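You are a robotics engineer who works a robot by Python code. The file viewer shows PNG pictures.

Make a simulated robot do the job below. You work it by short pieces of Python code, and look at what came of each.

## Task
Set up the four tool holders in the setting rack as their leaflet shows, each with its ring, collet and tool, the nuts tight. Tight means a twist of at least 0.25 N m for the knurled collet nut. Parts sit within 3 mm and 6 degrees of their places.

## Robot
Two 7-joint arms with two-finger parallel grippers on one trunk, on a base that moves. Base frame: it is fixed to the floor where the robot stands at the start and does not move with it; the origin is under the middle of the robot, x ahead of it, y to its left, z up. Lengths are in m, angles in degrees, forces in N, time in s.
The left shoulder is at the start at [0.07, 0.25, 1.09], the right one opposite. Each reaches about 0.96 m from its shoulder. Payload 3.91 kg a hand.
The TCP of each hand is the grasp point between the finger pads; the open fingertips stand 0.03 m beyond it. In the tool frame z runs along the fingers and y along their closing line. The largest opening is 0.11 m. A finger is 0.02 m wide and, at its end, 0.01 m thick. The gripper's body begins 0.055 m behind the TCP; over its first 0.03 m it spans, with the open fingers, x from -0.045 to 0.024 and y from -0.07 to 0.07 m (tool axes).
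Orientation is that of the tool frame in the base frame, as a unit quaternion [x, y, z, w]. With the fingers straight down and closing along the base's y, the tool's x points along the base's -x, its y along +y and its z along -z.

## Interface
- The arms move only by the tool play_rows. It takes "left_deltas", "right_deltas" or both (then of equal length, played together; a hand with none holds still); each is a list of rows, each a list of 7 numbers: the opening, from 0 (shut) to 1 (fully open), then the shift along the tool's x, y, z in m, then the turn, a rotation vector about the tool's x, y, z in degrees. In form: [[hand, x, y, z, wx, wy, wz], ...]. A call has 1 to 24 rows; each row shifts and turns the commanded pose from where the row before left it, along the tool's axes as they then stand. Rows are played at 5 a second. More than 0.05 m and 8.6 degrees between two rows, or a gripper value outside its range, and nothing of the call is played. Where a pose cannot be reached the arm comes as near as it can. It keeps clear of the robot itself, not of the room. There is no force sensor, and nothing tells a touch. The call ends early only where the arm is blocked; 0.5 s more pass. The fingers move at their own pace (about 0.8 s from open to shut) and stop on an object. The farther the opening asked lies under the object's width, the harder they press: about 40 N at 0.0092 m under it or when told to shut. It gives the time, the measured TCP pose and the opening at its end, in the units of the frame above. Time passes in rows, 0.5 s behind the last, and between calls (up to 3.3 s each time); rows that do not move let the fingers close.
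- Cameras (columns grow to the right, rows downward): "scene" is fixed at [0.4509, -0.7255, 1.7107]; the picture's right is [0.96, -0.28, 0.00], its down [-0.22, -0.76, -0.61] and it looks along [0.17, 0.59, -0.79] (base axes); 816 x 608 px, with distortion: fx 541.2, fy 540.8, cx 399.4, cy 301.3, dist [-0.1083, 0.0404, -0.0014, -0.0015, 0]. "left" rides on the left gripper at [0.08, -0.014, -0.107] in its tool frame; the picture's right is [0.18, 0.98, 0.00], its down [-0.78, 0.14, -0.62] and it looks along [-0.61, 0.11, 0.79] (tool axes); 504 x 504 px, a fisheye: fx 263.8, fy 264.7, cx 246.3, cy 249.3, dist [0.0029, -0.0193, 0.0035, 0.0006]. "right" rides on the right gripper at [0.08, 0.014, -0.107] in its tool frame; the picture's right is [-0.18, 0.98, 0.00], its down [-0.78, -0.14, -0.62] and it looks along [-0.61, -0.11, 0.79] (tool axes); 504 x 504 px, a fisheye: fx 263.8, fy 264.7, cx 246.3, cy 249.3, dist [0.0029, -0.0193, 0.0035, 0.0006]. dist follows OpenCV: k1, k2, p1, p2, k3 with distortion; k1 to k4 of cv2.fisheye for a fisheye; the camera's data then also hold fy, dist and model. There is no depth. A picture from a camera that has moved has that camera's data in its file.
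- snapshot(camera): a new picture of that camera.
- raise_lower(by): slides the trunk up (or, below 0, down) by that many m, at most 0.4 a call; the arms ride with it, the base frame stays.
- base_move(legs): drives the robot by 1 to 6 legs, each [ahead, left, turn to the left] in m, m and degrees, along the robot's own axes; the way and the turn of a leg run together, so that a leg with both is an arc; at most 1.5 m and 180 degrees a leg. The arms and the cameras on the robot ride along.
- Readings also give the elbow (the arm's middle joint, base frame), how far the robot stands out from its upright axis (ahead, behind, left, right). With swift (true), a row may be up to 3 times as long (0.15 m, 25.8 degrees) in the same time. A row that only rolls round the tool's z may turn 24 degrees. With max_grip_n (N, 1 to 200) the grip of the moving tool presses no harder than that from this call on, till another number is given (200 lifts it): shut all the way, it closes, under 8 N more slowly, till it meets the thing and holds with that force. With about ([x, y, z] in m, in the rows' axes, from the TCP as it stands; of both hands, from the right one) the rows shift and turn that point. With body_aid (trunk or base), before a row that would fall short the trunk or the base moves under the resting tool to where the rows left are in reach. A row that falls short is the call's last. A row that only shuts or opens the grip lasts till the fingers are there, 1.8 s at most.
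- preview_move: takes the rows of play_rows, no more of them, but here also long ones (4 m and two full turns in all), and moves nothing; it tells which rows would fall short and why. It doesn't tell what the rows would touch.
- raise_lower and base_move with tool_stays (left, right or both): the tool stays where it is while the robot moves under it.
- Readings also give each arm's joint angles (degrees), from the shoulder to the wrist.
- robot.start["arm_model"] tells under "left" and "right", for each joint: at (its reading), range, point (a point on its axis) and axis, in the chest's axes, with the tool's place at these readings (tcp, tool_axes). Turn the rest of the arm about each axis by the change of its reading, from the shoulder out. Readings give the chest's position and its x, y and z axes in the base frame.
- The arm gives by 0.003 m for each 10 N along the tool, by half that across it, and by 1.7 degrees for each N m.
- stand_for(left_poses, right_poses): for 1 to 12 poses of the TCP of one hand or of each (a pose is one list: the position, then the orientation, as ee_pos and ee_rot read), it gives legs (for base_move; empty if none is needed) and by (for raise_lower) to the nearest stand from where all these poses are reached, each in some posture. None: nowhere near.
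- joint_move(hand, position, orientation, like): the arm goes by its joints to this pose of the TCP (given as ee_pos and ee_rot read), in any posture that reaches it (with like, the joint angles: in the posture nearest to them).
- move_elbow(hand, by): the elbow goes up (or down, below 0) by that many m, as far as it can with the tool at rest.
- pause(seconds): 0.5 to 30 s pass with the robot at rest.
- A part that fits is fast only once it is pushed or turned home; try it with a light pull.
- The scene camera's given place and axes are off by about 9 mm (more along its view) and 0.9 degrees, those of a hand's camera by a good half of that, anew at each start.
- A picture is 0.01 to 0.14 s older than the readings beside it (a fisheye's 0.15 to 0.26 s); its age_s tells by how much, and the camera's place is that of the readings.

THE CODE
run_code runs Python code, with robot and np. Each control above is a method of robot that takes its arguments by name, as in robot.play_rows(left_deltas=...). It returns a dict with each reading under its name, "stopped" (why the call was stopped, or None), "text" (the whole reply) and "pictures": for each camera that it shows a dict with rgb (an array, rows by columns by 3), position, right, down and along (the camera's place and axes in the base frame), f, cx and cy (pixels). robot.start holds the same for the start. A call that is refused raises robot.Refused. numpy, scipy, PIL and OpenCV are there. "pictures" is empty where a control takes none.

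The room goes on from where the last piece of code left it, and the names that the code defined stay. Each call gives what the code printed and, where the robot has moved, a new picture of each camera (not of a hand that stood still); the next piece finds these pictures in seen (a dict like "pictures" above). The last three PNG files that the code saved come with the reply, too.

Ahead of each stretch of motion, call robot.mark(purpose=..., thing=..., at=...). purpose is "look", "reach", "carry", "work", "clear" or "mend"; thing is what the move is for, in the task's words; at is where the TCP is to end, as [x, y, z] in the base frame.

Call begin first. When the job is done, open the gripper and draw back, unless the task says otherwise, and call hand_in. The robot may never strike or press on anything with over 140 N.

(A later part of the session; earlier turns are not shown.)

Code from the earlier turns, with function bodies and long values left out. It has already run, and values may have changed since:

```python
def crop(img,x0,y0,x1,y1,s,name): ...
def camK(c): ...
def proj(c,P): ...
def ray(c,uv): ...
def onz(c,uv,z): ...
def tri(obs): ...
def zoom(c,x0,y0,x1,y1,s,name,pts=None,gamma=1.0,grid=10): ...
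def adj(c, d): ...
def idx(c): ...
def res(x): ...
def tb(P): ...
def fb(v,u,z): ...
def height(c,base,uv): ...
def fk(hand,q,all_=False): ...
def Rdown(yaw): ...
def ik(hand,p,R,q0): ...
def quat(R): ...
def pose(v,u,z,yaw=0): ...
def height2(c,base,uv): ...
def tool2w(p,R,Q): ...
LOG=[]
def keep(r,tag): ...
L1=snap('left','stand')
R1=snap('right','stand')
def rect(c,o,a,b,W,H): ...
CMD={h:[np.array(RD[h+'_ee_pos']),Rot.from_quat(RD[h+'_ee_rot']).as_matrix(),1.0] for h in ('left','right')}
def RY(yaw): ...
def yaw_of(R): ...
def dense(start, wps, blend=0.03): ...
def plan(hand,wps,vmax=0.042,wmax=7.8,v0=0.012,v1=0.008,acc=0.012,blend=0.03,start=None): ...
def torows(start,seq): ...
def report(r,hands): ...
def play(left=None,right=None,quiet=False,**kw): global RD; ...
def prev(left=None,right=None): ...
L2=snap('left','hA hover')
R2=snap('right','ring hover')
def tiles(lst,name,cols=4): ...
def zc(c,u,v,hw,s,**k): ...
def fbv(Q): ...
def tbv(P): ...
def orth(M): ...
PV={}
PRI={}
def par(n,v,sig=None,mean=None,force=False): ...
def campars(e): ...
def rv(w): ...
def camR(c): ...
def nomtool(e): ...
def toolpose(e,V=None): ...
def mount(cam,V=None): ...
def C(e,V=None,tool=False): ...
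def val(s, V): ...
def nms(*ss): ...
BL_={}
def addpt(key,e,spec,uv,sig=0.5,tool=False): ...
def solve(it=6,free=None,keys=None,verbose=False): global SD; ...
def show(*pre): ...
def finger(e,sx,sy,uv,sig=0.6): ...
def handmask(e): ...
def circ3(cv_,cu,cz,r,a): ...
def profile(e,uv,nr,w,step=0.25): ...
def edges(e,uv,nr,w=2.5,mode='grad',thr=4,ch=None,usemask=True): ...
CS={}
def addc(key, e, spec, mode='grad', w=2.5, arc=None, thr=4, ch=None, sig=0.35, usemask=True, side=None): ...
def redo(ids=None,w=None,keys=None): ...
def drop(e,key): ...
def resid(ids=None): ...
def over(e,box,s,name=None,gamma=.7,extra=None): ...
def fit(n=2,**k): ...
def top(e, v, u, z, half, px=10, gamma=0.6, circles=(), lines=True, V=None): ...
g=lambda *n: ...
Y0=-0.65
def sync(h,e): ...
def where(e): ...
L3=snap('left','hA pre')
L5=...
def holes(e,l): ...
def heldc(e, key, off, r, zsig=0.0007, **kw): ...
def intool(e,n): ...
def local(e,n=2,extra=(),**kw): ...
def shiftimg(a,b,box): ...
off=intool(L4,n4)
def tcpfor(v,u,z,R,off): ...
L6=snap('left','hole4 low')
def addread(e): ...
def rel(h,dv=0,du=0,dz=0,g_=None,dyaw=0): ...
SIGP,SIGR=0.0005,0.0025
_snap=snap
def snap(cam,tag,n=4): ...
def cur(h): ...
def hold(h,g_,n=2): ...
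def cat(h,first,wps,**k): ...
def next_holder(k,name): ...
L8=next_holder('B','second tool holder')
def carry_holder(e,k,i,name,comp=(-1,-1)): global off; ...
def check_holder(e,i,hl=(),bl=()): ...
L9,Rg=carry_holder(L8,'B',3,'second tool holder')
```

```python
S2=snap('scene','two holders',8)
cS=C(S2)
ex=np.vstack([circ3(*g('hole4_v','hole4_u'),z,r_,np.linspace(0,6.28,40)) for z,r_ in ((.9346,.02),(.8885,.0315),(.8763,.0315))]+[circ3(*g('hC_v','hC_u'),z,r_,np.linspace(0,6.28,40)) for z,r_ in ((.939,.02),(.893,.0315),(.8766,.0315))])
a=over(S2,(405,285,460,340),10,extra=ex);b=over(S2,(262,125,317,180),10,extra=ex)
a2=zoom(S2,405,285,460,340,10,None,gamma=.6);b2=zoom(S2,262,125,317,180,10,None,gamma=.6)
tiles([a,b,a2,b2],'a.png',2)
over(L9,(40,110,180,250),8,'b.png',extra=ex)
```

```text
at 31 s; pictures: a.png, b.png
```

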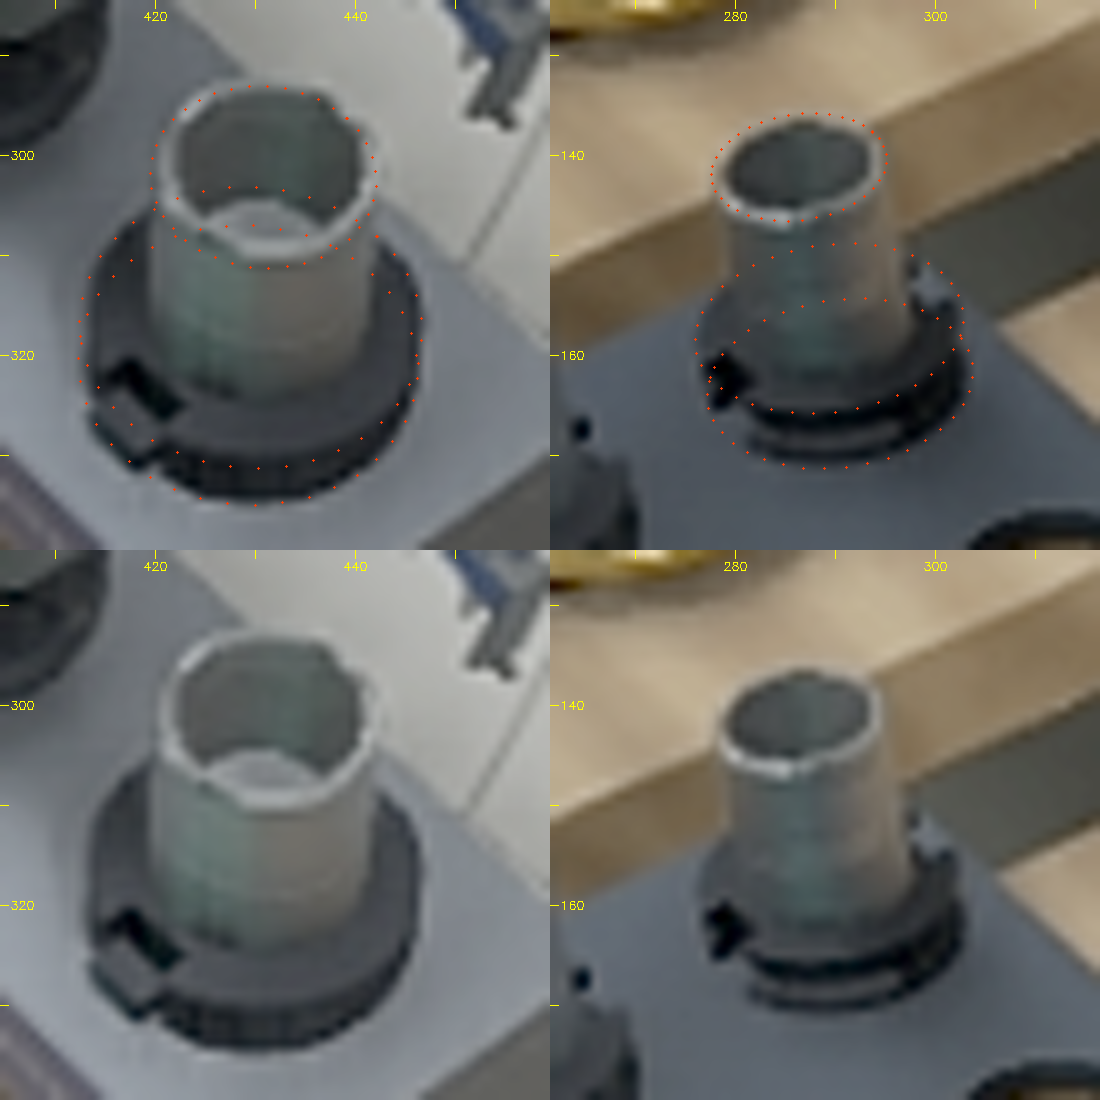

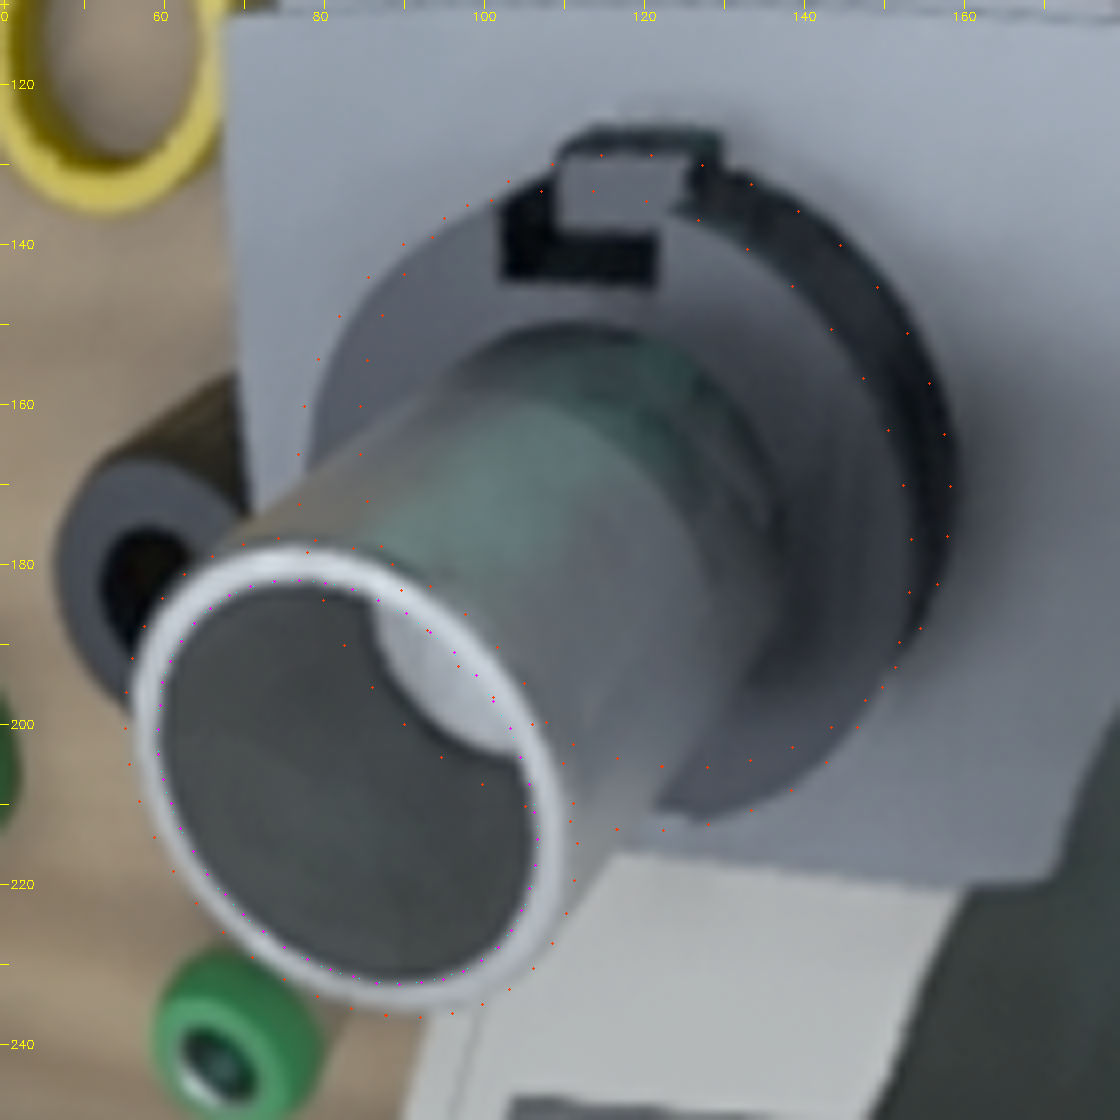

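```python
def seat_holder(e,i,d,hl,bl):
    r=play(left=plan('left',[rel('left',d[0],d[1],-2),rel('left',d[0],d[1],d[2]-3)],vmax=.005,v0=.003,v1=.002,blend=.001))
    e2=snap('left',f'hole{i} seat');holes(e2,hl)
    for j in bl: addc(f'rb{j}',e2,(f'hole{j}_v',f'hole{j}_u','zh2','rbore'),mode='+',w=3,thr=8)
    n=heldc(e2,'b',off,'rbore',zsig=.0003,mode='+',w=1.5,thr=3,side=('near',110));local(e2);where(e2);resid([e2['id']]);show(n,f'hole{i}','zh2')
    tiles([zoom(e2,170,120,310,290,4,None,gamma=.7),top(e2,*g(f'hole{i}_v',f'hole{i}_u'),PV['zr']+.012,.045,7,circles=(.0315,.02))],'a.png',2)
    return e2
L10=seat_holder(L9,3,(-0.3,2.0,-16.3),(1,2),(4,))
```

```text
left t 31.9 tb [ 0.002  -0.0438  0.9425] yaw -0.4 err mm [ 1.5 -1.   6.3] deg [0.31 0.03 0.03] w 0.0399 q [84.9, 23.7, -104.8, 121.9, 76.7, -78.3, 99.6] elb [0.0415 0.3178 1.2135]
17 left TCP [  1.5 -43.9 941.5] yaw -0.47 lean v,u [ 0.12 -0.07] reading [  2.  -43.8 942.5] corr [ 0.1  -0.15 -1.58 -2.41 -1.19 -1.64]
17:read n3 0.64; 17:hole1 n47 0.25; 17:hole2 n42 0.36; 17:rb4 n11 2.00; 17:heldb n21 0.14; 
H17b_v=1.77(0.26) H17b_u=-43.93(0.20) H17b_z=939.46(0.28)
hole3_v=2.83(0.00) hole3_u=-43.65(0.00)
zh2=934.57(0.00)
at 32 s; pictures: scene, left, a.png
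```

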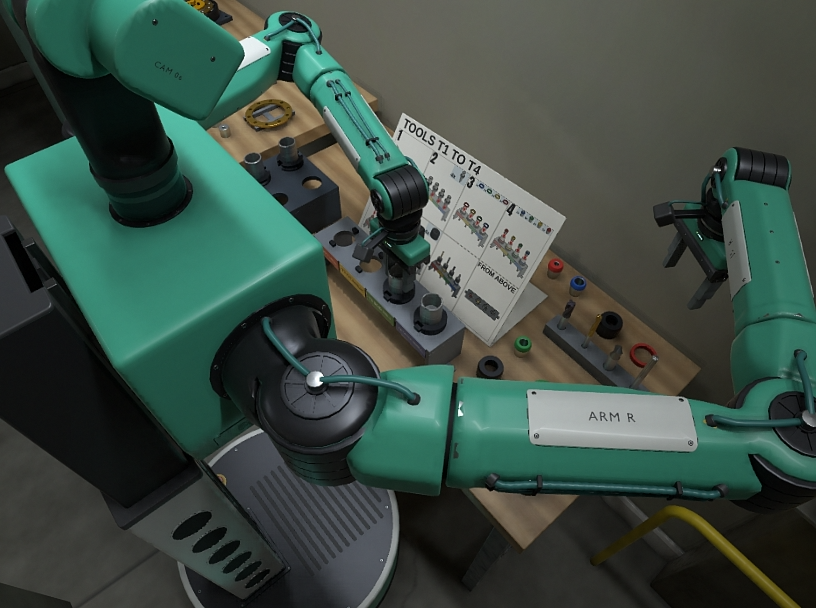

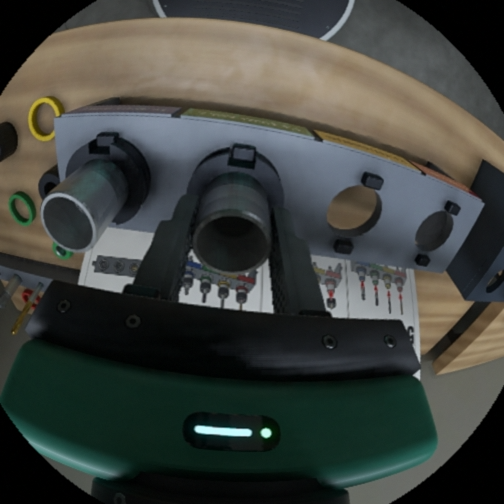

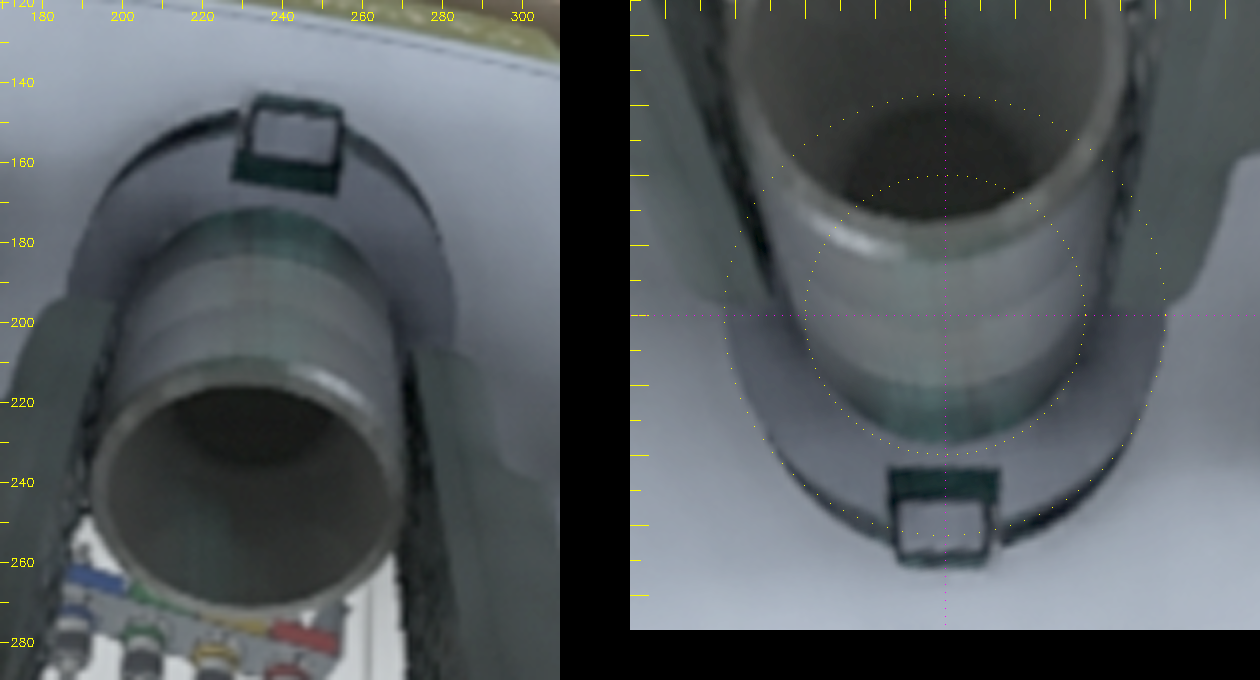

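```python
S3=snap('scene','B seat',4)
ims=[zoom(S2,380,255,460,340,6,None,gamma=.6),zoom(S3,380,255,460,340,6,None,gamma=.6)]
for i in range(2):
    e=dict(robot.snapshot(camera='scene')['pictures']['scene']);ims.append(zoom(e,380,255,460,340,6,None,gamma=.6))
tiles(ims,'a.png',2)
over(L10,(30,120,170,260),8,'b.png',extra=ex)
```

```text
at 32 s; pictures: a.png, b.png
```

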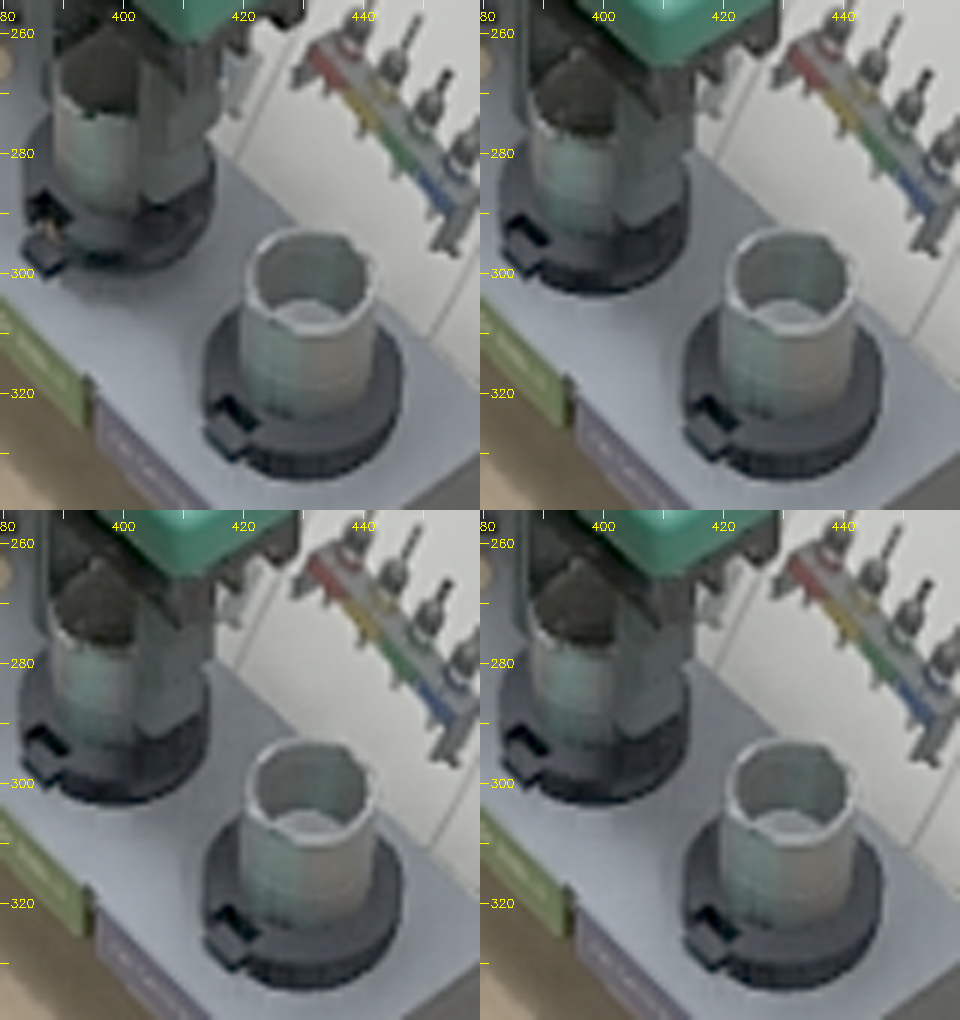

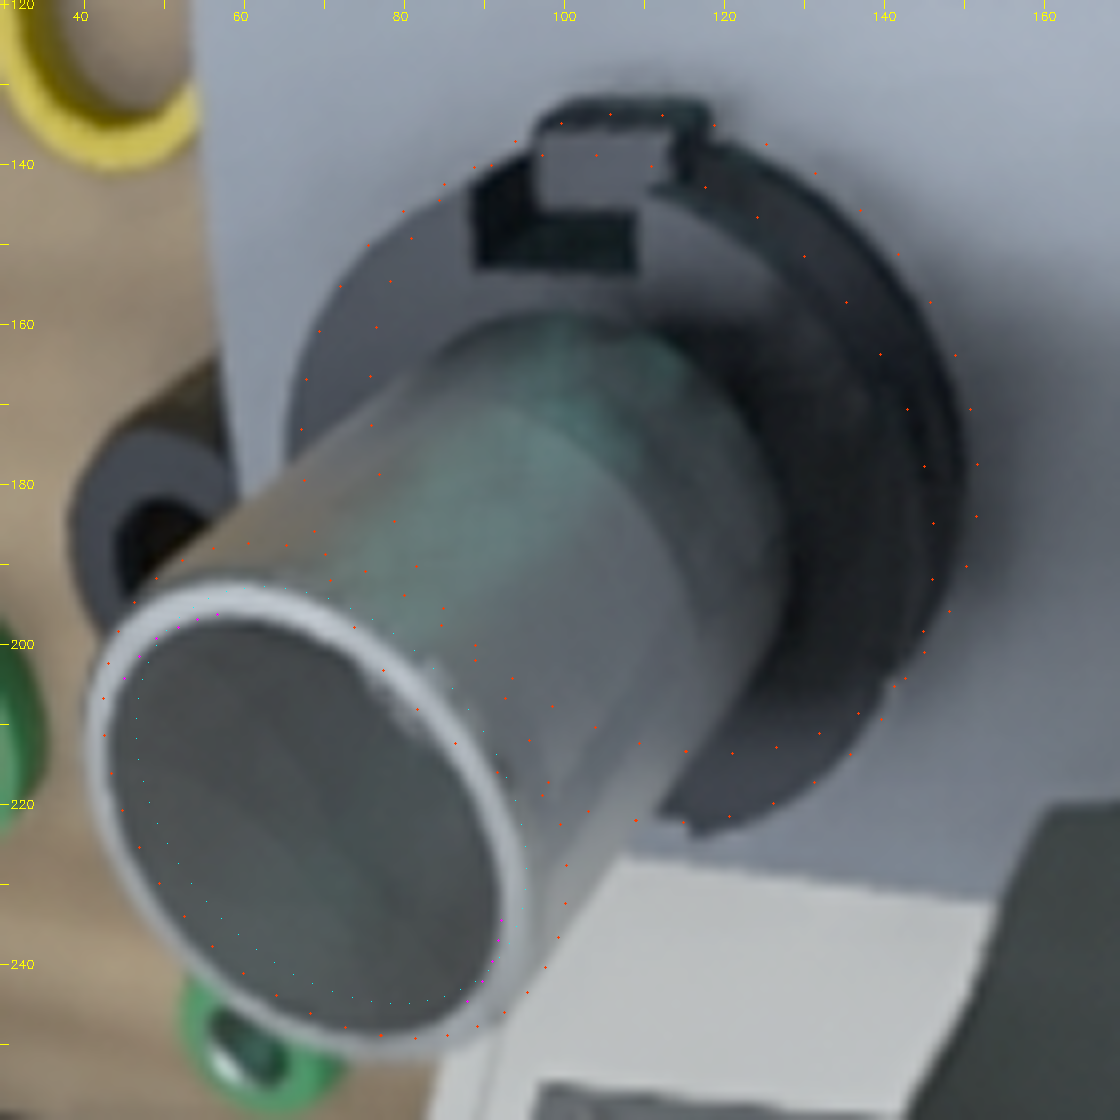

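```python
PV['zh2']=PV['zh']
def loose(e,sp=.003,sr=.01):
    for i in range(6): PRI[f"e{e['id']}_{i}"]=(0,sp if i<3 else sr)
    BL_.pop((e['id'],'read'),None)
L11=snap('left','hole3 seat again');holes(L11,(1,2))
print(L10['position'],L11['position'],L10['age_s'],L11['age_s'],shiftimg(L10,L11,(330,170,460,260)),shiftimg(L10,L11,(40,130,150,250)))
for e in (L9,L10,L11):
    loose(e)
    if e is not L9: addc('rb4',e,('hole4_v','hole4_u','zh2','rbore'),mode='+',w=3,thr=8)
    solve(8,free={f"e{e['id']}_{i}" for i in range(6)},keys=[k for k in BL_ if k[0]==e['id'] and not k[1].startswith('held')])
    local(e,w=2);where(e);resid([e['id']])
```

```text
[ 0.5721 -0.1654  1.0503] [ 0.5721 -0.1654  1.0503] 0.188 0.188 (np.float64(-0.002883513458073139), np.float64(0.0035157473757863045), np.float32(0.9972303)) (np.float64(-0.000552887620870024), np.float64(0.00013606926950160414), np.float32(0.99850315))
15 left TCP [  2.3 -46.2 956.9] yaw -0.33 lean v,u [ 0.06 -0.03] reading [  1.9 -45.1 953.6] corr [ 1.67  0.3   2.62 -2.53 -2.41  2.27]
15:hole1 n46 0.20; 15:hole2 n42 0.25; 15:heldb n21 0.36; 15:rb4 n48 0.40; 
17 left TCP [  1.5 -44.1 941.8] yaw -0.41 lean v,u [ 0.12 -0.12] reading [  2.  -43.8 942.5] corr [ 0.21 -0.27 -1.25 -3.31 -1.46 -0.56]
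17:hole1 n46 0.27; 17:hole2 n41 0.41; 17:rb4 n48 0.12; 17:heldb n21 0.15; 
19 left TCP [  1.6 -44.1 941.8] yaw -0.41 lean v,u [ 0.12 -0.11] reading [  2.  -43.8 942.5] corr [ 0.23 -0.29 -1.27 -3.16 -1.44 -0.48]
19:hole1 n45 0.25; 19:hole2 n41 0.37; 19:rb4 n48 0.11;
at 32 s; pictures: none, as the robot has not moved
```

```python
e=L9;loose(e,.01,.02)
for it in range(3):
    solve(8,free={f"e{e['id']}_{i}" for i in range(6)},keys=[k for k in BL_ if k[0]==e['id'] and not k[1].startswith('held')]);redo([e['id']],w=2)
where(e);resid([e['id']]);print(e['age_s'],[ (x_['id'],x_['age_s']) for x_ in LOG])
over(L9,(40,100,480,280),3,'a.png')
over(L10,(30,100,470,280),3,'b.png')
print(robot.snapshot(camera='left')['text'])
```

```text
15 left TCP [  2.3 -46.2 957. ] yaw -0.33 lean v,u [ 0.06 -0.05] reading [  1.9 -45.1 953.6] corr [ 1.63  0.33  2.68 -2.88 -2.55  2.16]
15:hole1 n46 0.19; 15:hole2 n42 0.25; 15:heldb n21 0.37; 15:rb4 n48 0.35; 
0.192 [(0, 0.054), (1, 0.236), (2, 0.167), (3, 0.178), (4, 0.247), (5, 0.098), (6, 0.173), (7, 0.242), (8, 0.184), (9, 0.164), (10, 0.177), (11, 0.171), (12, 0.166), (13, 0.18), (14, 0.176), (15, 0.192), (16, 0.113), (17, 0.188), (18, 0.108), (19, 0.188)]
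taken
at 32 s; pictures: a.png, b.png
```

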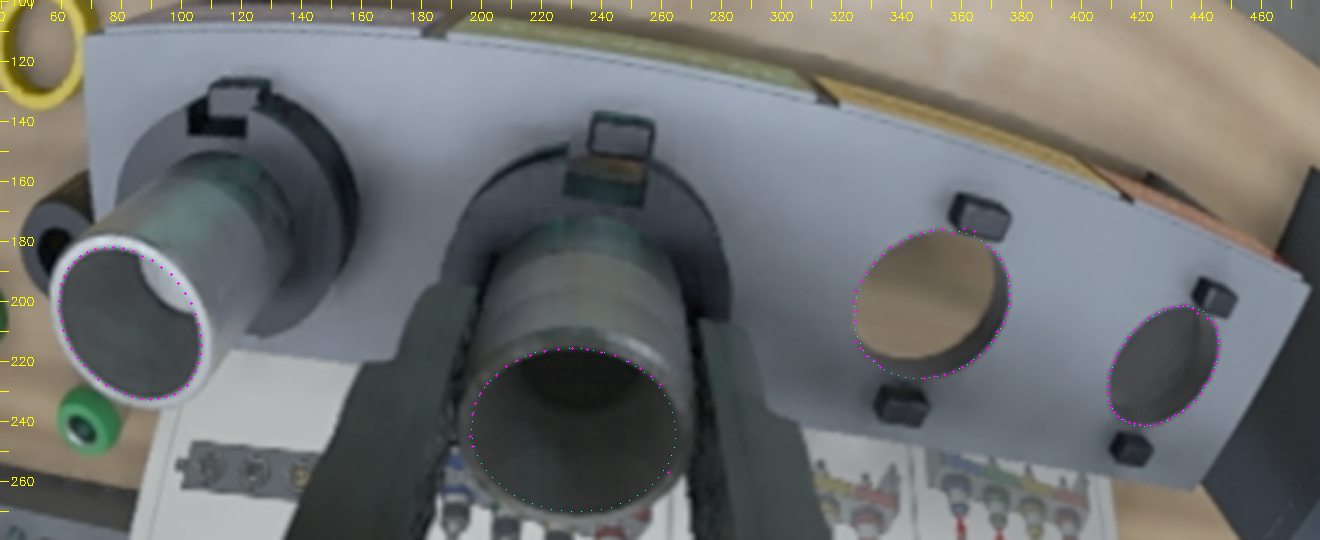

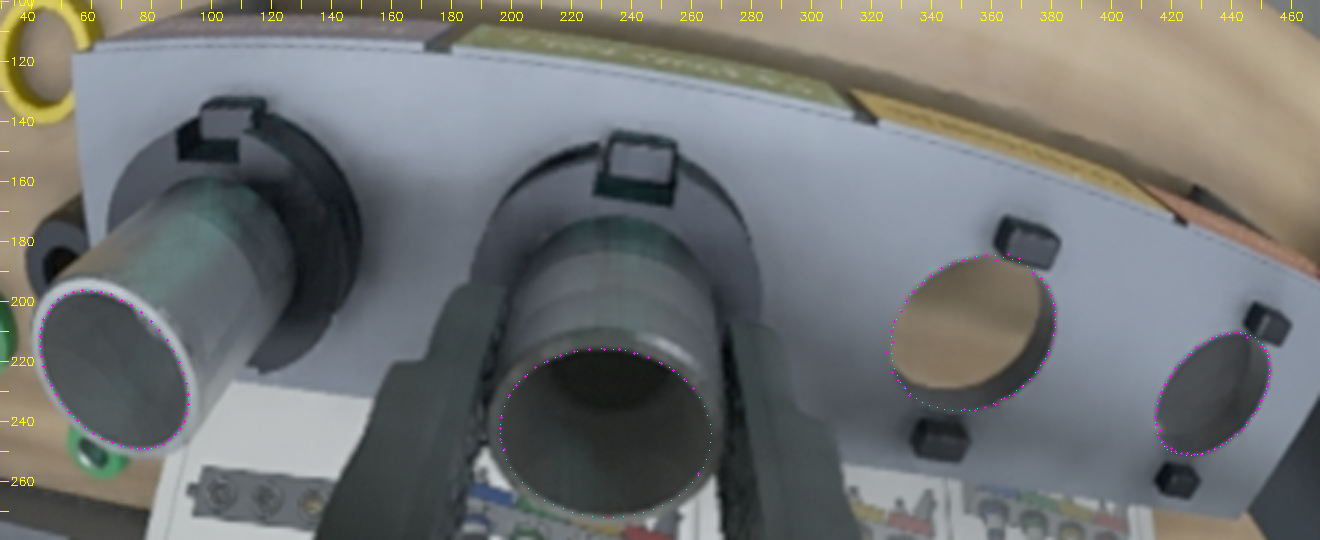

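```python
for e in (L1,R1,L2,R2,L3,L5,L6,L8):
    PRI[f"e{e['id']}_2"]=(0.0008,0.002)
    for i in (0,1): PRI[f"e{e['id']}_{i}"]=(0,0.001)
    BL_.pop((e['id'],'read'),None)
for k in list(BL_):
    if k[0]==L11['id'] or k[1].startswith('held'): BL_.pop(k);CS.pop(k,None)
for i in range(6): PRI[f"e{L10['id']}_{i}"]=(0,SIGP if i<3 else SIGR)
addread(L10)
for k in list(CS):
    if k[1]=='rb4':
        e,spec,kw=CS[k];addc('rb4',e,('hole4_v','hole4_u','zh','rbore'),**kw)
def rest(s,n=2): return s+[s[-1]]*n
def next_holder(k,name,pressed):
    c=cur('left');v_,u_=g(f'h{k}_v',f'h{k}_u')
    robot.mark(purpose='clear',thing='tool holder',at=list(fb(c[0],c[1],1.0)))
    play(left=[rel('left',dz=pressed,g_=.3),rel('left',dz=pressed,g_=.55),rel('left',dz=pressed+1,g_=.55)],quiet=True)
    robot.mark(purpose='reach',thing=name,at=list(fb(v_,u_,.942)))
    play(left=rest(plan('left',[(fb(c[0],c[1],1.015),RY(Y0),.55),(fb(v_,u_,1.015),RY(Y0),.55),(fb(v_,u_,.942),RY(Y0),.55)],blend=.03,v1=.006)))
    e=snap('left',f'h{k} pre');return e
L12=next_holder('D','third tool holder',5)
for k in 'DC': addc('bore'+k,L12,(f'h{k}_v',f'h{k}_u','zh','rbore'),mode='+',w=4,thr=4)
par('rsh',.0225)
for k in 'AB': addc('sh'+k,L12,(f'h{k}_v',f'h{k}_u','zs','rsh'),mode='-',ch=(1,0,-1),w=3,thr=2,side=('near',80))
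local(L12,w=2,extra=['rsh']);where(L12);resid([L12['id']]);show('hD','rsh')
over(L12,(0,100,440,320),3,'a.png')
```

```text
left t 38.0 tb [-0.0362  0.4171  0.9418] yaw -0.3 err mm [ 0.3 -0.1 -0.2] deg [-0.02  0.11  0.33] w 0.061 q [85.8, 96.0, -106.6, 123.8, 78.3, -72.5, 28.9] elb [-0.3548  0.5701  1.2468]
20 left TCP [-37.3 417.5 941.8] yaw -0.38 lean v,u [-0.04 -0.03] reading [-36.2 417.1 941.8] corr [-0.34 -0.16 -1.65 -0.88  0.19  0.37]
20:read n3 0.05; 20:boreD n48 0.27; 20:shA n21 0.29; 
hD_v=-36.57(0.00) hD_u=417.13(0.00)
rsh=22.30(0.16)
at 38 s; pictures: scene, left, a.png
```

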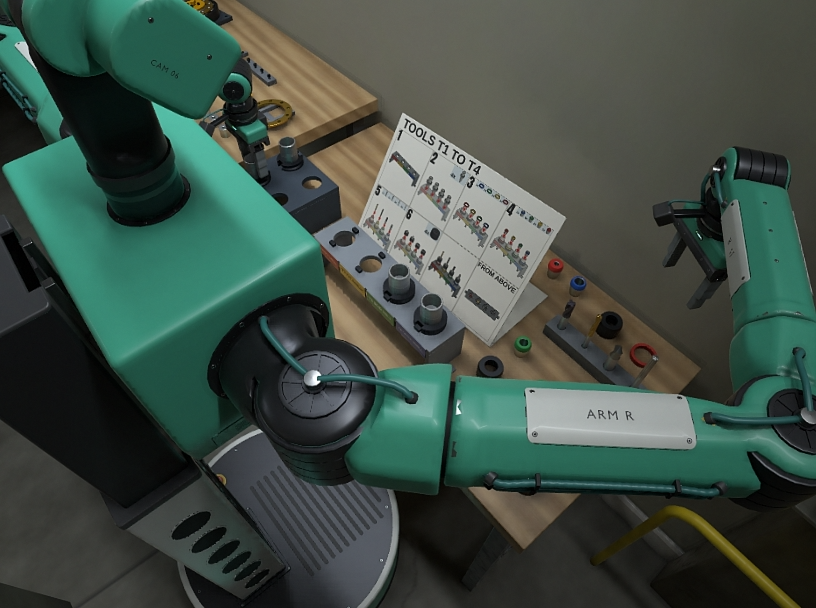

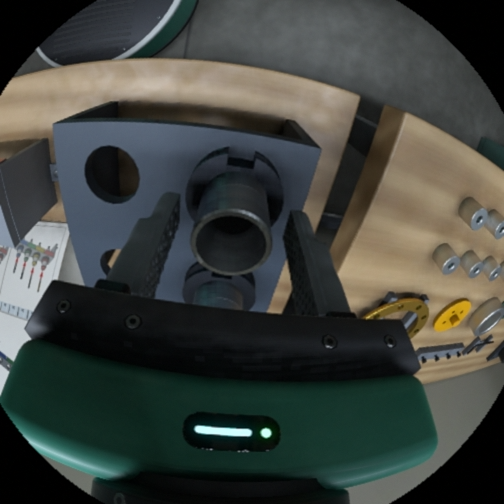

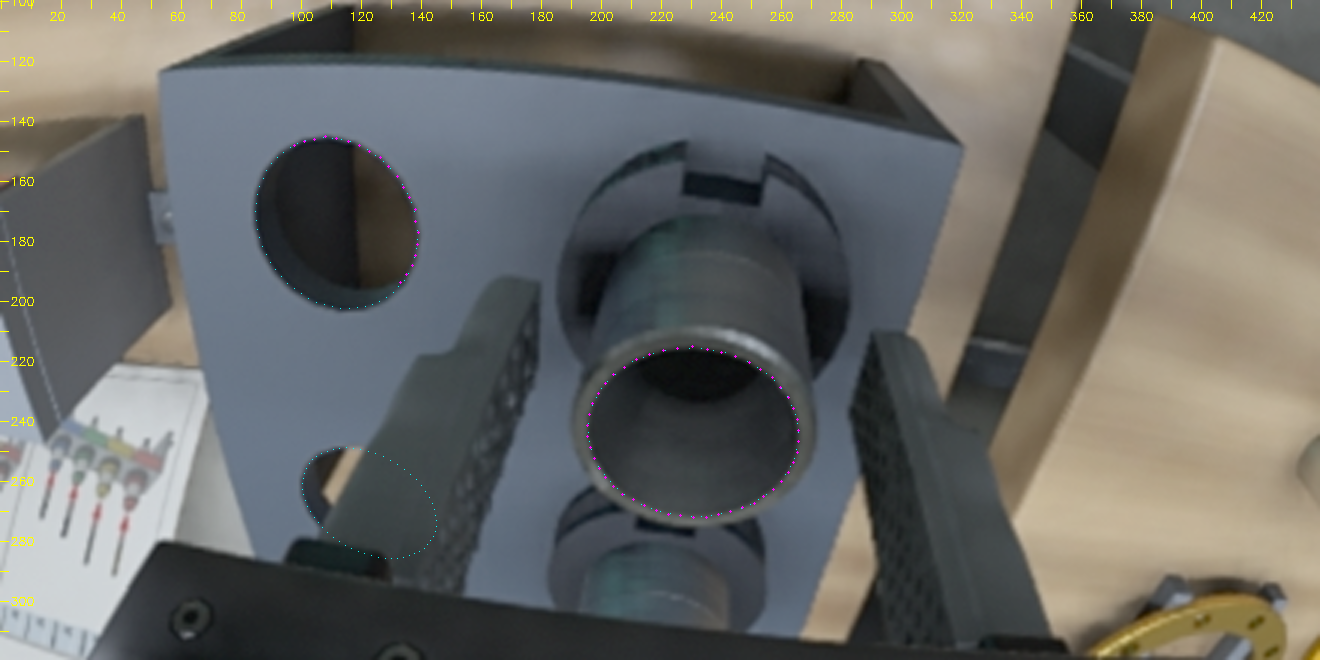

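```python
def carry_holder(e,k,i,name,comp=(0,0)):
    global off
    sync('left',e);v_,u_=g(f'h{k}_v',f'h{k}_u');zg=cur('left')[2];Rg=CMD['left'][1]
    robot.mark(purpose='reach',thing=name,at=list(fb(v_,u_,zg)))
    P=fb(v_-.0005,u_,zg)
    r=play(left=[(P,Rg,0.4),(P,Rg,0.2),(P,Rg,0.2)])
    assert 0.037<r['left_gripper_width']<0.042
    e2=snap('left',f'h{k} gripped');n=heldc(e2,'b',(-.0005,0,zg-PV['zh']),'rbore',zsig=.0003,mode='+',w=2,thr=3,side=('near',110));local(e2);off=intool(e2,n);print('off',off*1000);drop(e2,'heldb')
    hv,hu=g(f'hole{i}_v',f'hole{i}_u');hv+=comp[0]/1000;hu+=comp[1]/1000
    robot.mark(purpose='carry',thing=name,at=list(fb(hv,hu,.942)))
    E=tcpfor(hv,hu,PV['zh']+.016,Rg,off)
    r=play(left=rest(plan('left',[(fb(v_,u_,1.09),Rg,0.2),(np.r_[E[:2],1.09],Rg,0.2),(E,Rg,0.2)],v0=.004,v1=.004,acc=.007,blend=.035)))
    e3=snap('left',f'hole{i} low');return e3,Rg
def check_holder(e,i,hl=(),bl=()):
    holes(e,hl)
    for j in bl: addc(f'rb{j}',e,(f'hole{j}_v',f'hole{j}_u','zh','rbore'),mode='+',w=3,thr=8)
    n=heldc(e,'b',off,'rbore',zsig=.0003,mode='+',w=1.5,thr=3,side=('near',110));local(e);where(e);resid([e['id']]);drop(e,'heldb')
    d=np.array([PV[f'hole{i}_v']-PV[n+'_v'],PV[f'hole{i}_u']-PV[n+'_u'],PV['zh']-PV[n+'_z']])*1000;print('to go',d)
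    tiles([zoom(e,170,120,310,290,4,None,gamma=.7),top(e,*g(f'hole{i}_v',f'hole{i}_u'),PV['zr']+.008,.045,7,circles=(.0315,.02))],'a.png',2)
    return d
L13,Rg=carry_holder(L12,'D',2,'third tool holder')
d=check_holder(L13,2,(1,),(3,4))
```

```text
left t 39.2 tb [-0.0355  0.4163  0.9424] yaw -0.3 err mm [ 1.5 -0.8  0.6] deg [0.02 0.08 0.06] w 0.04 q [85.7, 95.8, -106.6, 123.7, 78.3, -72.4, 29.1] elb [-0.3534  0.5711  1.2476]
off [ 0.7565 -0.0133  3.0857]
left t 44.5 tb [0.0059 0.0451 0.9565] yaw -0.8 err mm [ 1.2 -1.2 -1.6] deg [ 0.27  0.02 -0.39] w 0.04 q [88.1, 38.4, -106.0, 129.2, 77.5, -78.0, 91.3] elb [-0.0066  0.4061  1.2302]
22 left TCP [  5.5  44.8 956.3] yaw -0.80 lean v,u [ 0.04 -0.09] reading [  5.9  45.1 956.5] corr [ 0.81 -1.6  -0.68 -6.15 -1.9   0.41]
22:read n3 0.41; 22:hole1 n35 0.36; 22:rb3 n48 0.17; 22:heldb n20 0.19; 
to go [ -0.397    1.4127 -14.859 ]
at 45 s; pictures: scene, left, a.png
```

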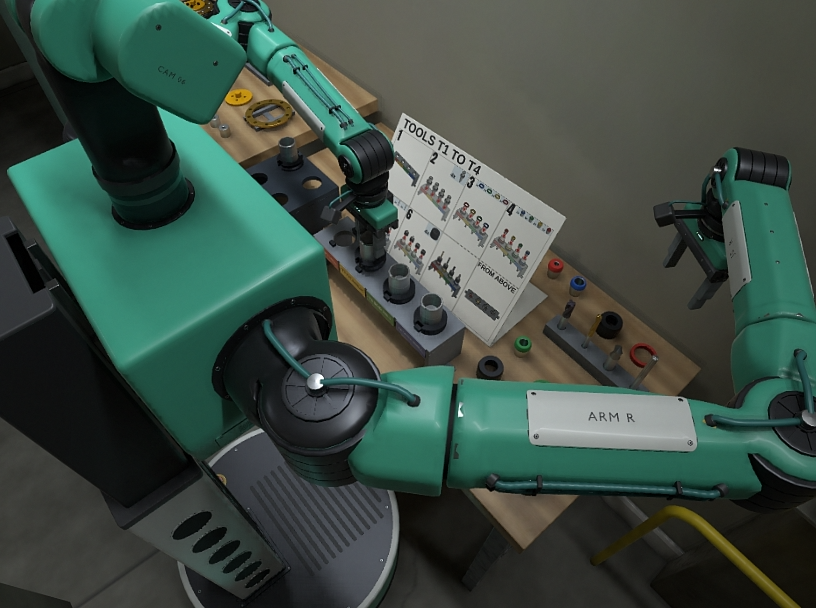

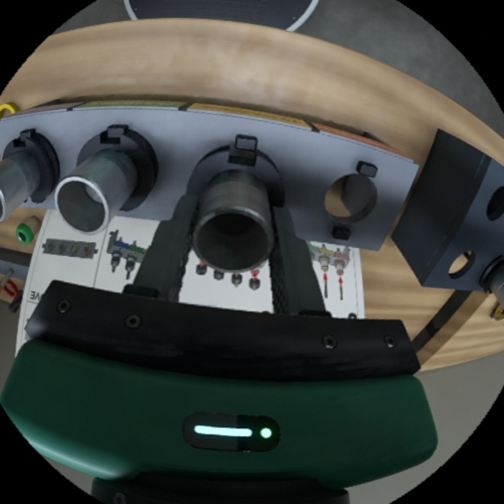

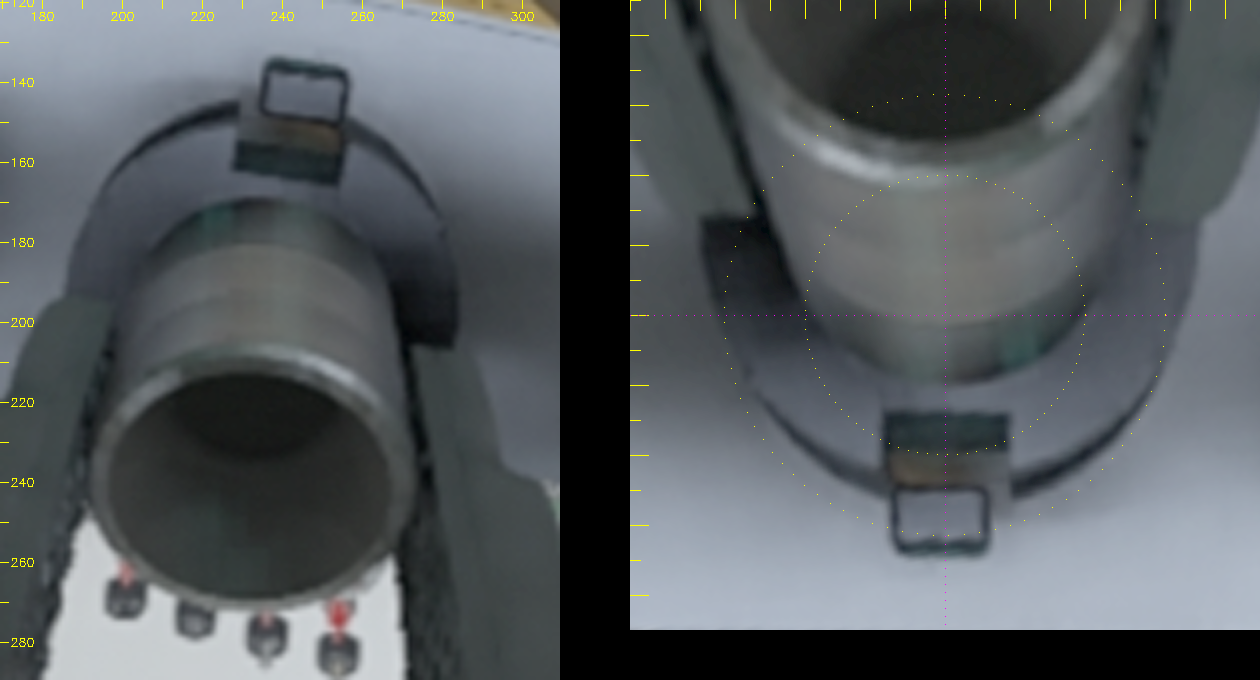

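```python
def seat_holder(e,i,d,hl,bl):
    r=play(left=plan('left',[rel('left',d[0],d[1],-2),rel('left',d[0],d[1],d[2]-3)],vmax=.005,v0=.003,v1=.002,blend=.001))
    e2=snap('left',f'hole{i} seat');holes(e2,hl)
    for j in bl: addc(f'rb{j}',e2,(f'hole{j}_v',f'hole{j}_u','zh','rbore'),mode='+',w=3,thr=8)
    n=heldc(e2,'b',off,'rbore',zsig=.0003,mode='+',w=1.5,thr=3,side=('near',110));local(e2);where(e2);resid([e2['id']]);show(n,f'hole{i}','zh');drop(e2,'heldb')
    tiles([zoom(e2,170,120,310,290,4,None,gamma=.7),top(e2,*g(f'hole{i}_v',f'hole{i}_u'),PV['zr']+.008,.045,7,circles=(.0315,.02))],'a.png',2)
    return e2
L14=seat_holder(L13,2,(-0.5,1.4,-15.5),(1,),(3,))
fit(1);show('mleft','hole','z','r')
for e in LOG:
    if e['cam']=='left' and f"e{e['id']}_0" in PV: where(e)
```

```text
left t 45.8 tb [0.0045 0.0459 0.9405] yaw -0.8 err mm [ 0.3 -1.8  0.9] deg [ 0.04 -0.03 -0.39] w 0.04 q [86.4, 38.4, -106.8, 128.5, 75.3, -77.0, 91.2] elb [-0.0085  0.4083  1.223 ]
23 left TCP [  4.6  46.4 940.9] yaw -0.75 lean v,u [ 0.11 -0.09] reading [  4.5  45.9 940.5] corr [ 0.21 -0.38 -0.63 -1.37 -0.54  0.44]
23:read n3 0.64; 23:hole1 n32 0.32; 23:rb3 n48 0.13; 23:heldb n19 0.19; 
H23b_v=3.54(0.21) H23b_u=46.43(0.18) H23b_z=938.51(0.27)
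hole2_v=3.95(0.00) hole2_u=46.31(0.00)
zh=939.04(0.00) zh2=939.04(0.00)
mleft0=7.34(0.12) mleft1=-1.97(0.29) mleft2=10.59(0.89) mleft3=-5.19(1.26) mleft4=-3.23(0.82) mleft5=9.79(0.71)
hole1_v=4.64(0.48) hole1_u=136.74(0.20) hole2_v=3.52(0.48) hole2_u=46.70(0.18) hole3_v=2.44(0.48) hole3_u=-43.19(0.18) hole4_v=1.21(0.50) hole4_u=-133.18(0.22)
zr=877.54(0.83) zh=939.90(0.82) zt=789.00(0.00) zs=877.55(0.98) zl=1043.60(1.29) zring=786.49(1.93) zfl=894.00(0.00) zh2=939.04(0.00)
rackc_v=49.28(0.80) rackc_u=186.67(0.61) rackc2_v=-39.86(0.63) rackc2_u=187.26(0.50) ringY_v=-25.59(1.18) ringY_u=-271.13(0.99) ringG_v=101.98(1.50) ringG_u=-350.18(1.19) ringB_v=97.84(1.25) ringB_u=-460.21(1.14) ringR_v=323.30(1.70) ringR_u=-429.08(1.20) rhole=22.59(0.03) rrim=17.90(0.05) rringo=27.50(0.00) rfl=31.50(0.00) rbore=16.80(0.03) rackd_v=-43.00(0.00) rackd_u=-183.00(0.00) rsh=22.28(0.18)
2 left TCP [  47.9  362.1 1154.6] yaw -22.40 lean v,u [-0.2  -0.01] reading [  48.   361.9 1154.3] corr [-0.02 -0.23  0.17  0.    1.49 -0.72]
3 left TCP [ 127.6  194.7 1315. ] yaw 0.06 lean v,u [-0.03 -0.18] reading [ 129.4  195.4 1315.1] corr [ 0.31 -0.21 -0.37 -1.16 -2.41 -0.6 ]
6 left TCP [ -44.3  322.1 1020.1] yaw 0.14 lean v,u [-0.01  0.22] reading [ -43.9  321.1 1020.9] corr [ 0.21  0.55 -0.66 -0.63  0.15 -0.57]
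8 left TCP [-38.  326.1 942.6] yaw -1.10 lean v,u [-0.26  0.05] reading [-38.5 325.7 942.5] corr [ 0.12  0.56  0.52 -0.54 -0.08  0.7 ]
9 left TCP [-38.4 326.7 942. ] yaw -1.04 lean v,u [-0.29  0.01] reading [-38.8 327.4 942.2] corr [-0.55  0.29  0.33 -0.88 -0.19 -2.06]
10 left TCP [   3.6 -131.9 1056. ] yaw -1.02 lean v,u [-0.08 -0.03] reading [   3.9 -131.6 1055.1] corr [ 0.14  0.26 -0.09  1.11 -0.89 -0.45]
11 left TCP [   1.4 -132.2  954.9] yaw -0.92 lean v,u [0.03 0.25] reading [   2.4 -132.7  955.3] corr [-0.14  0.87  1.09  5.65  1.24  1.18]
12 left TCP [   1.  -133.5  942.2] yaw -0.88 lean v,u [-0.25 -0.07] reading [   2.3 -132.8  943.5] corr [ 0.02 -0.12 -0.16 -2.38  0.44  0.51]
13 left TCP [ 50.6 326.7 942.4] yaw -0.53 lean v,u [ 0.08 -0.22] reading [ 51.6 327.1 943.1] corr [-0.28 -0.5  -0.5  -0.56  1.12 -1.04]
14 left TCP [ 51.  326.2 942.4] yaw -0.46 lean v,u [ 0.01 -0.01] reading [ 51.3 325.9 943. ] corr [ 0.38 -0.23  0.51 -0.24 -0.22 -0.  ]
15 left TCP [  2.3 -45.8 957.3] yaw -0.36 lean v,u [0.09 0.08] reading [  1.9 -45.1 953.6] corr [ 1.42  0.69  3.   -0.54 -2.12  1.63]
17 left TCP [  1.5 -43.6 942.2] yaw -0.44 lean v,u [0.12 0.01] reading [  2.  -43.8 942.5] corr [ 0.01  0.13 -0.9  -1.19 -0.65 -1.05]
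19 left TCP [  1.6 -44.1 941.8] yaw -0.41 lean v,u [ 0.12 -0.11] reading [  2.  -43.8 942.5] corr [ 0.23 -0.29 -1.27 -3.16 -1.44 -0.48]
20 left TCP [-37.1 417.4 941.9] yaw -0.38 lean v,u [-0.02  0.01] reading [-36.2 417.1 941.8] corr [-0.15 -0.09 -1.56 -0.14  0.14  0.45]
21 left TCP [-36.1 416.9 941.4] yaw -0.38 lean v,u [ 0.05 -0.05] reading [-35.5 416.3 942.4] corr [ 0.56 -0.29  0.68  0.04  0.21 -0.  ]
22 left TCP [  5.5  45.2 956.7] yaw -0.80 lean v,u [0.05 0.06] reading [  5.9  45.1 956.5] corr [ 0.71 -1.29 -0.31 -3.77 -1.05  0.4 ]
23 left TCP [  4.6  46.8 941.3] yaw -0.76 lean v,u [0.12 0.04] reading [  4.5  45.9 940.5] corr [ 0.07 -0.04 -0.23  0.76  0.28  0.24]
at 46 s; pictures: scene, left, a.png
```

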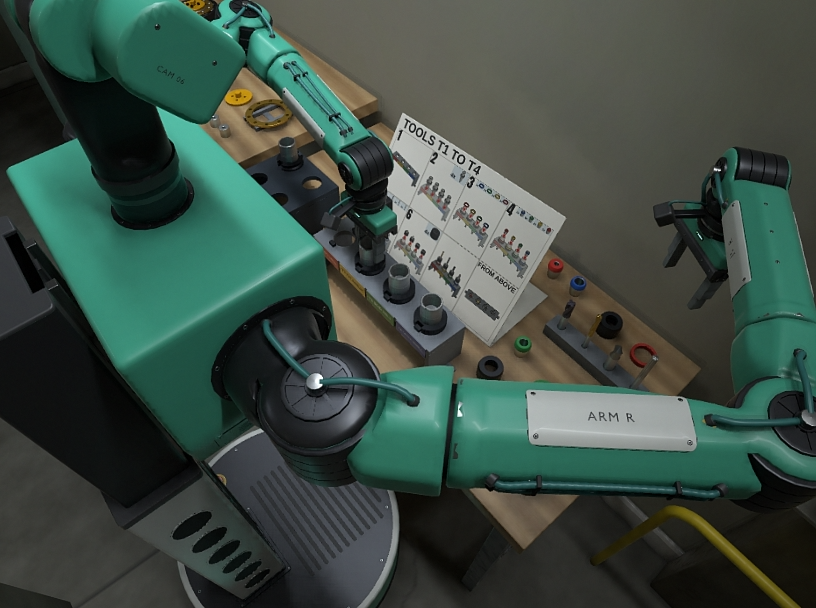

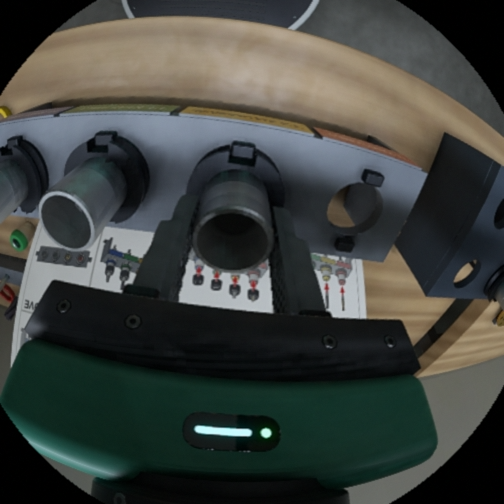

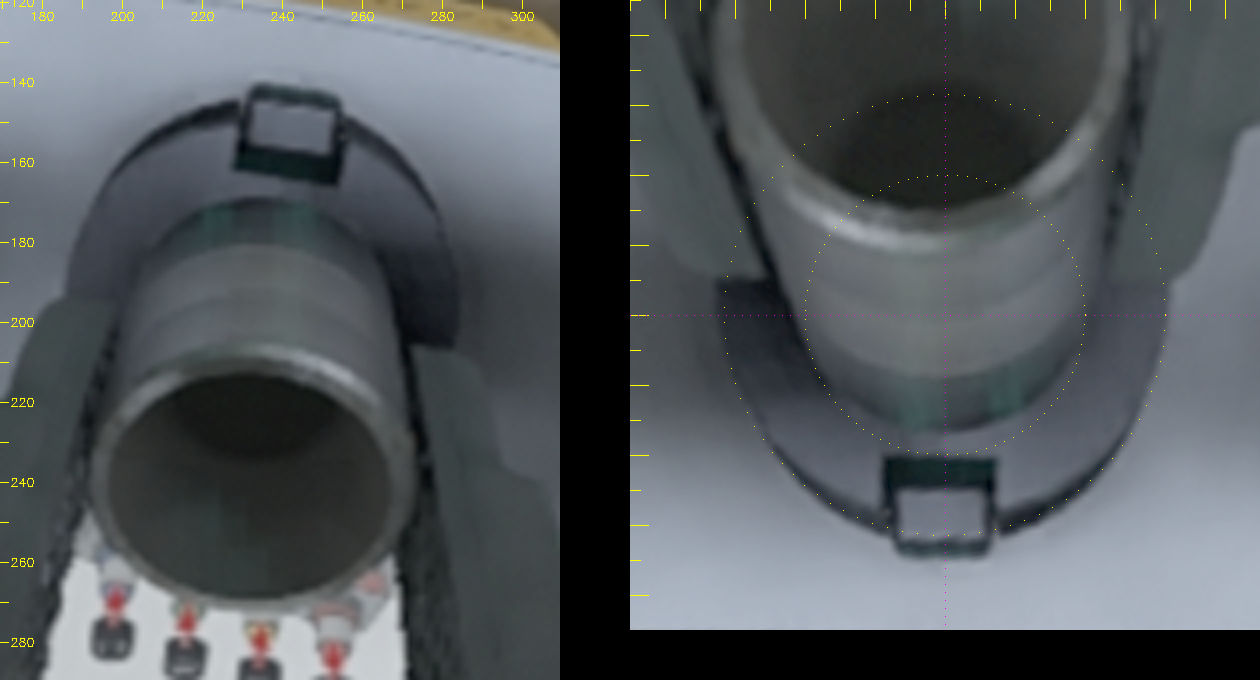

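```python
L15=next_holder('C','fourth tool holder',1)
addc('boreC',L15,('hC_v','hC_u','zh','rbore'),mode='+',w=4,thr=4)
for k in 'ABD': addc('sh'+k,L15,(f'h{k}_v',f'h{k}_u','zs','rsh'),mode='+',ch=(-.3,.2,1),w=3,thr=3)
local(L15,w=2);where(L15);resid([L15['id']]);show('hC')
over(L15,(40,10,440,320),3,'a.png')
```

```text
left t 52.3 tb [0.0542 0.4141 0.9425] yaw -0.9 err mm [ 1.3 -1.8  0.5] deg [ 0.11  0.02 -0.26] w 0.0609 q [89.2, 83.6, -107.1, 111.9, 82.7, -73.3, 28.3] elb [-0.2713  0.5678  1.2421]
24 left TCP [ 53.5 414.5 941.4] yaw -0.85 lean v,u [-0.   0.2] reading [ 54.2 414.1 942.5] corr [-0.55  0.2   0.01 -0.52  0.87  0.59]
24:read n3 1.16; 24:boreC n37 0.23; 24:shA n35 1.39; 24:shB n44 0.53; 24:shD n47 1.20; 
hC_v=52.90(0.00) hC_u=415.91(0.00)
at 52 s; pictures: scene, left, a.png
```

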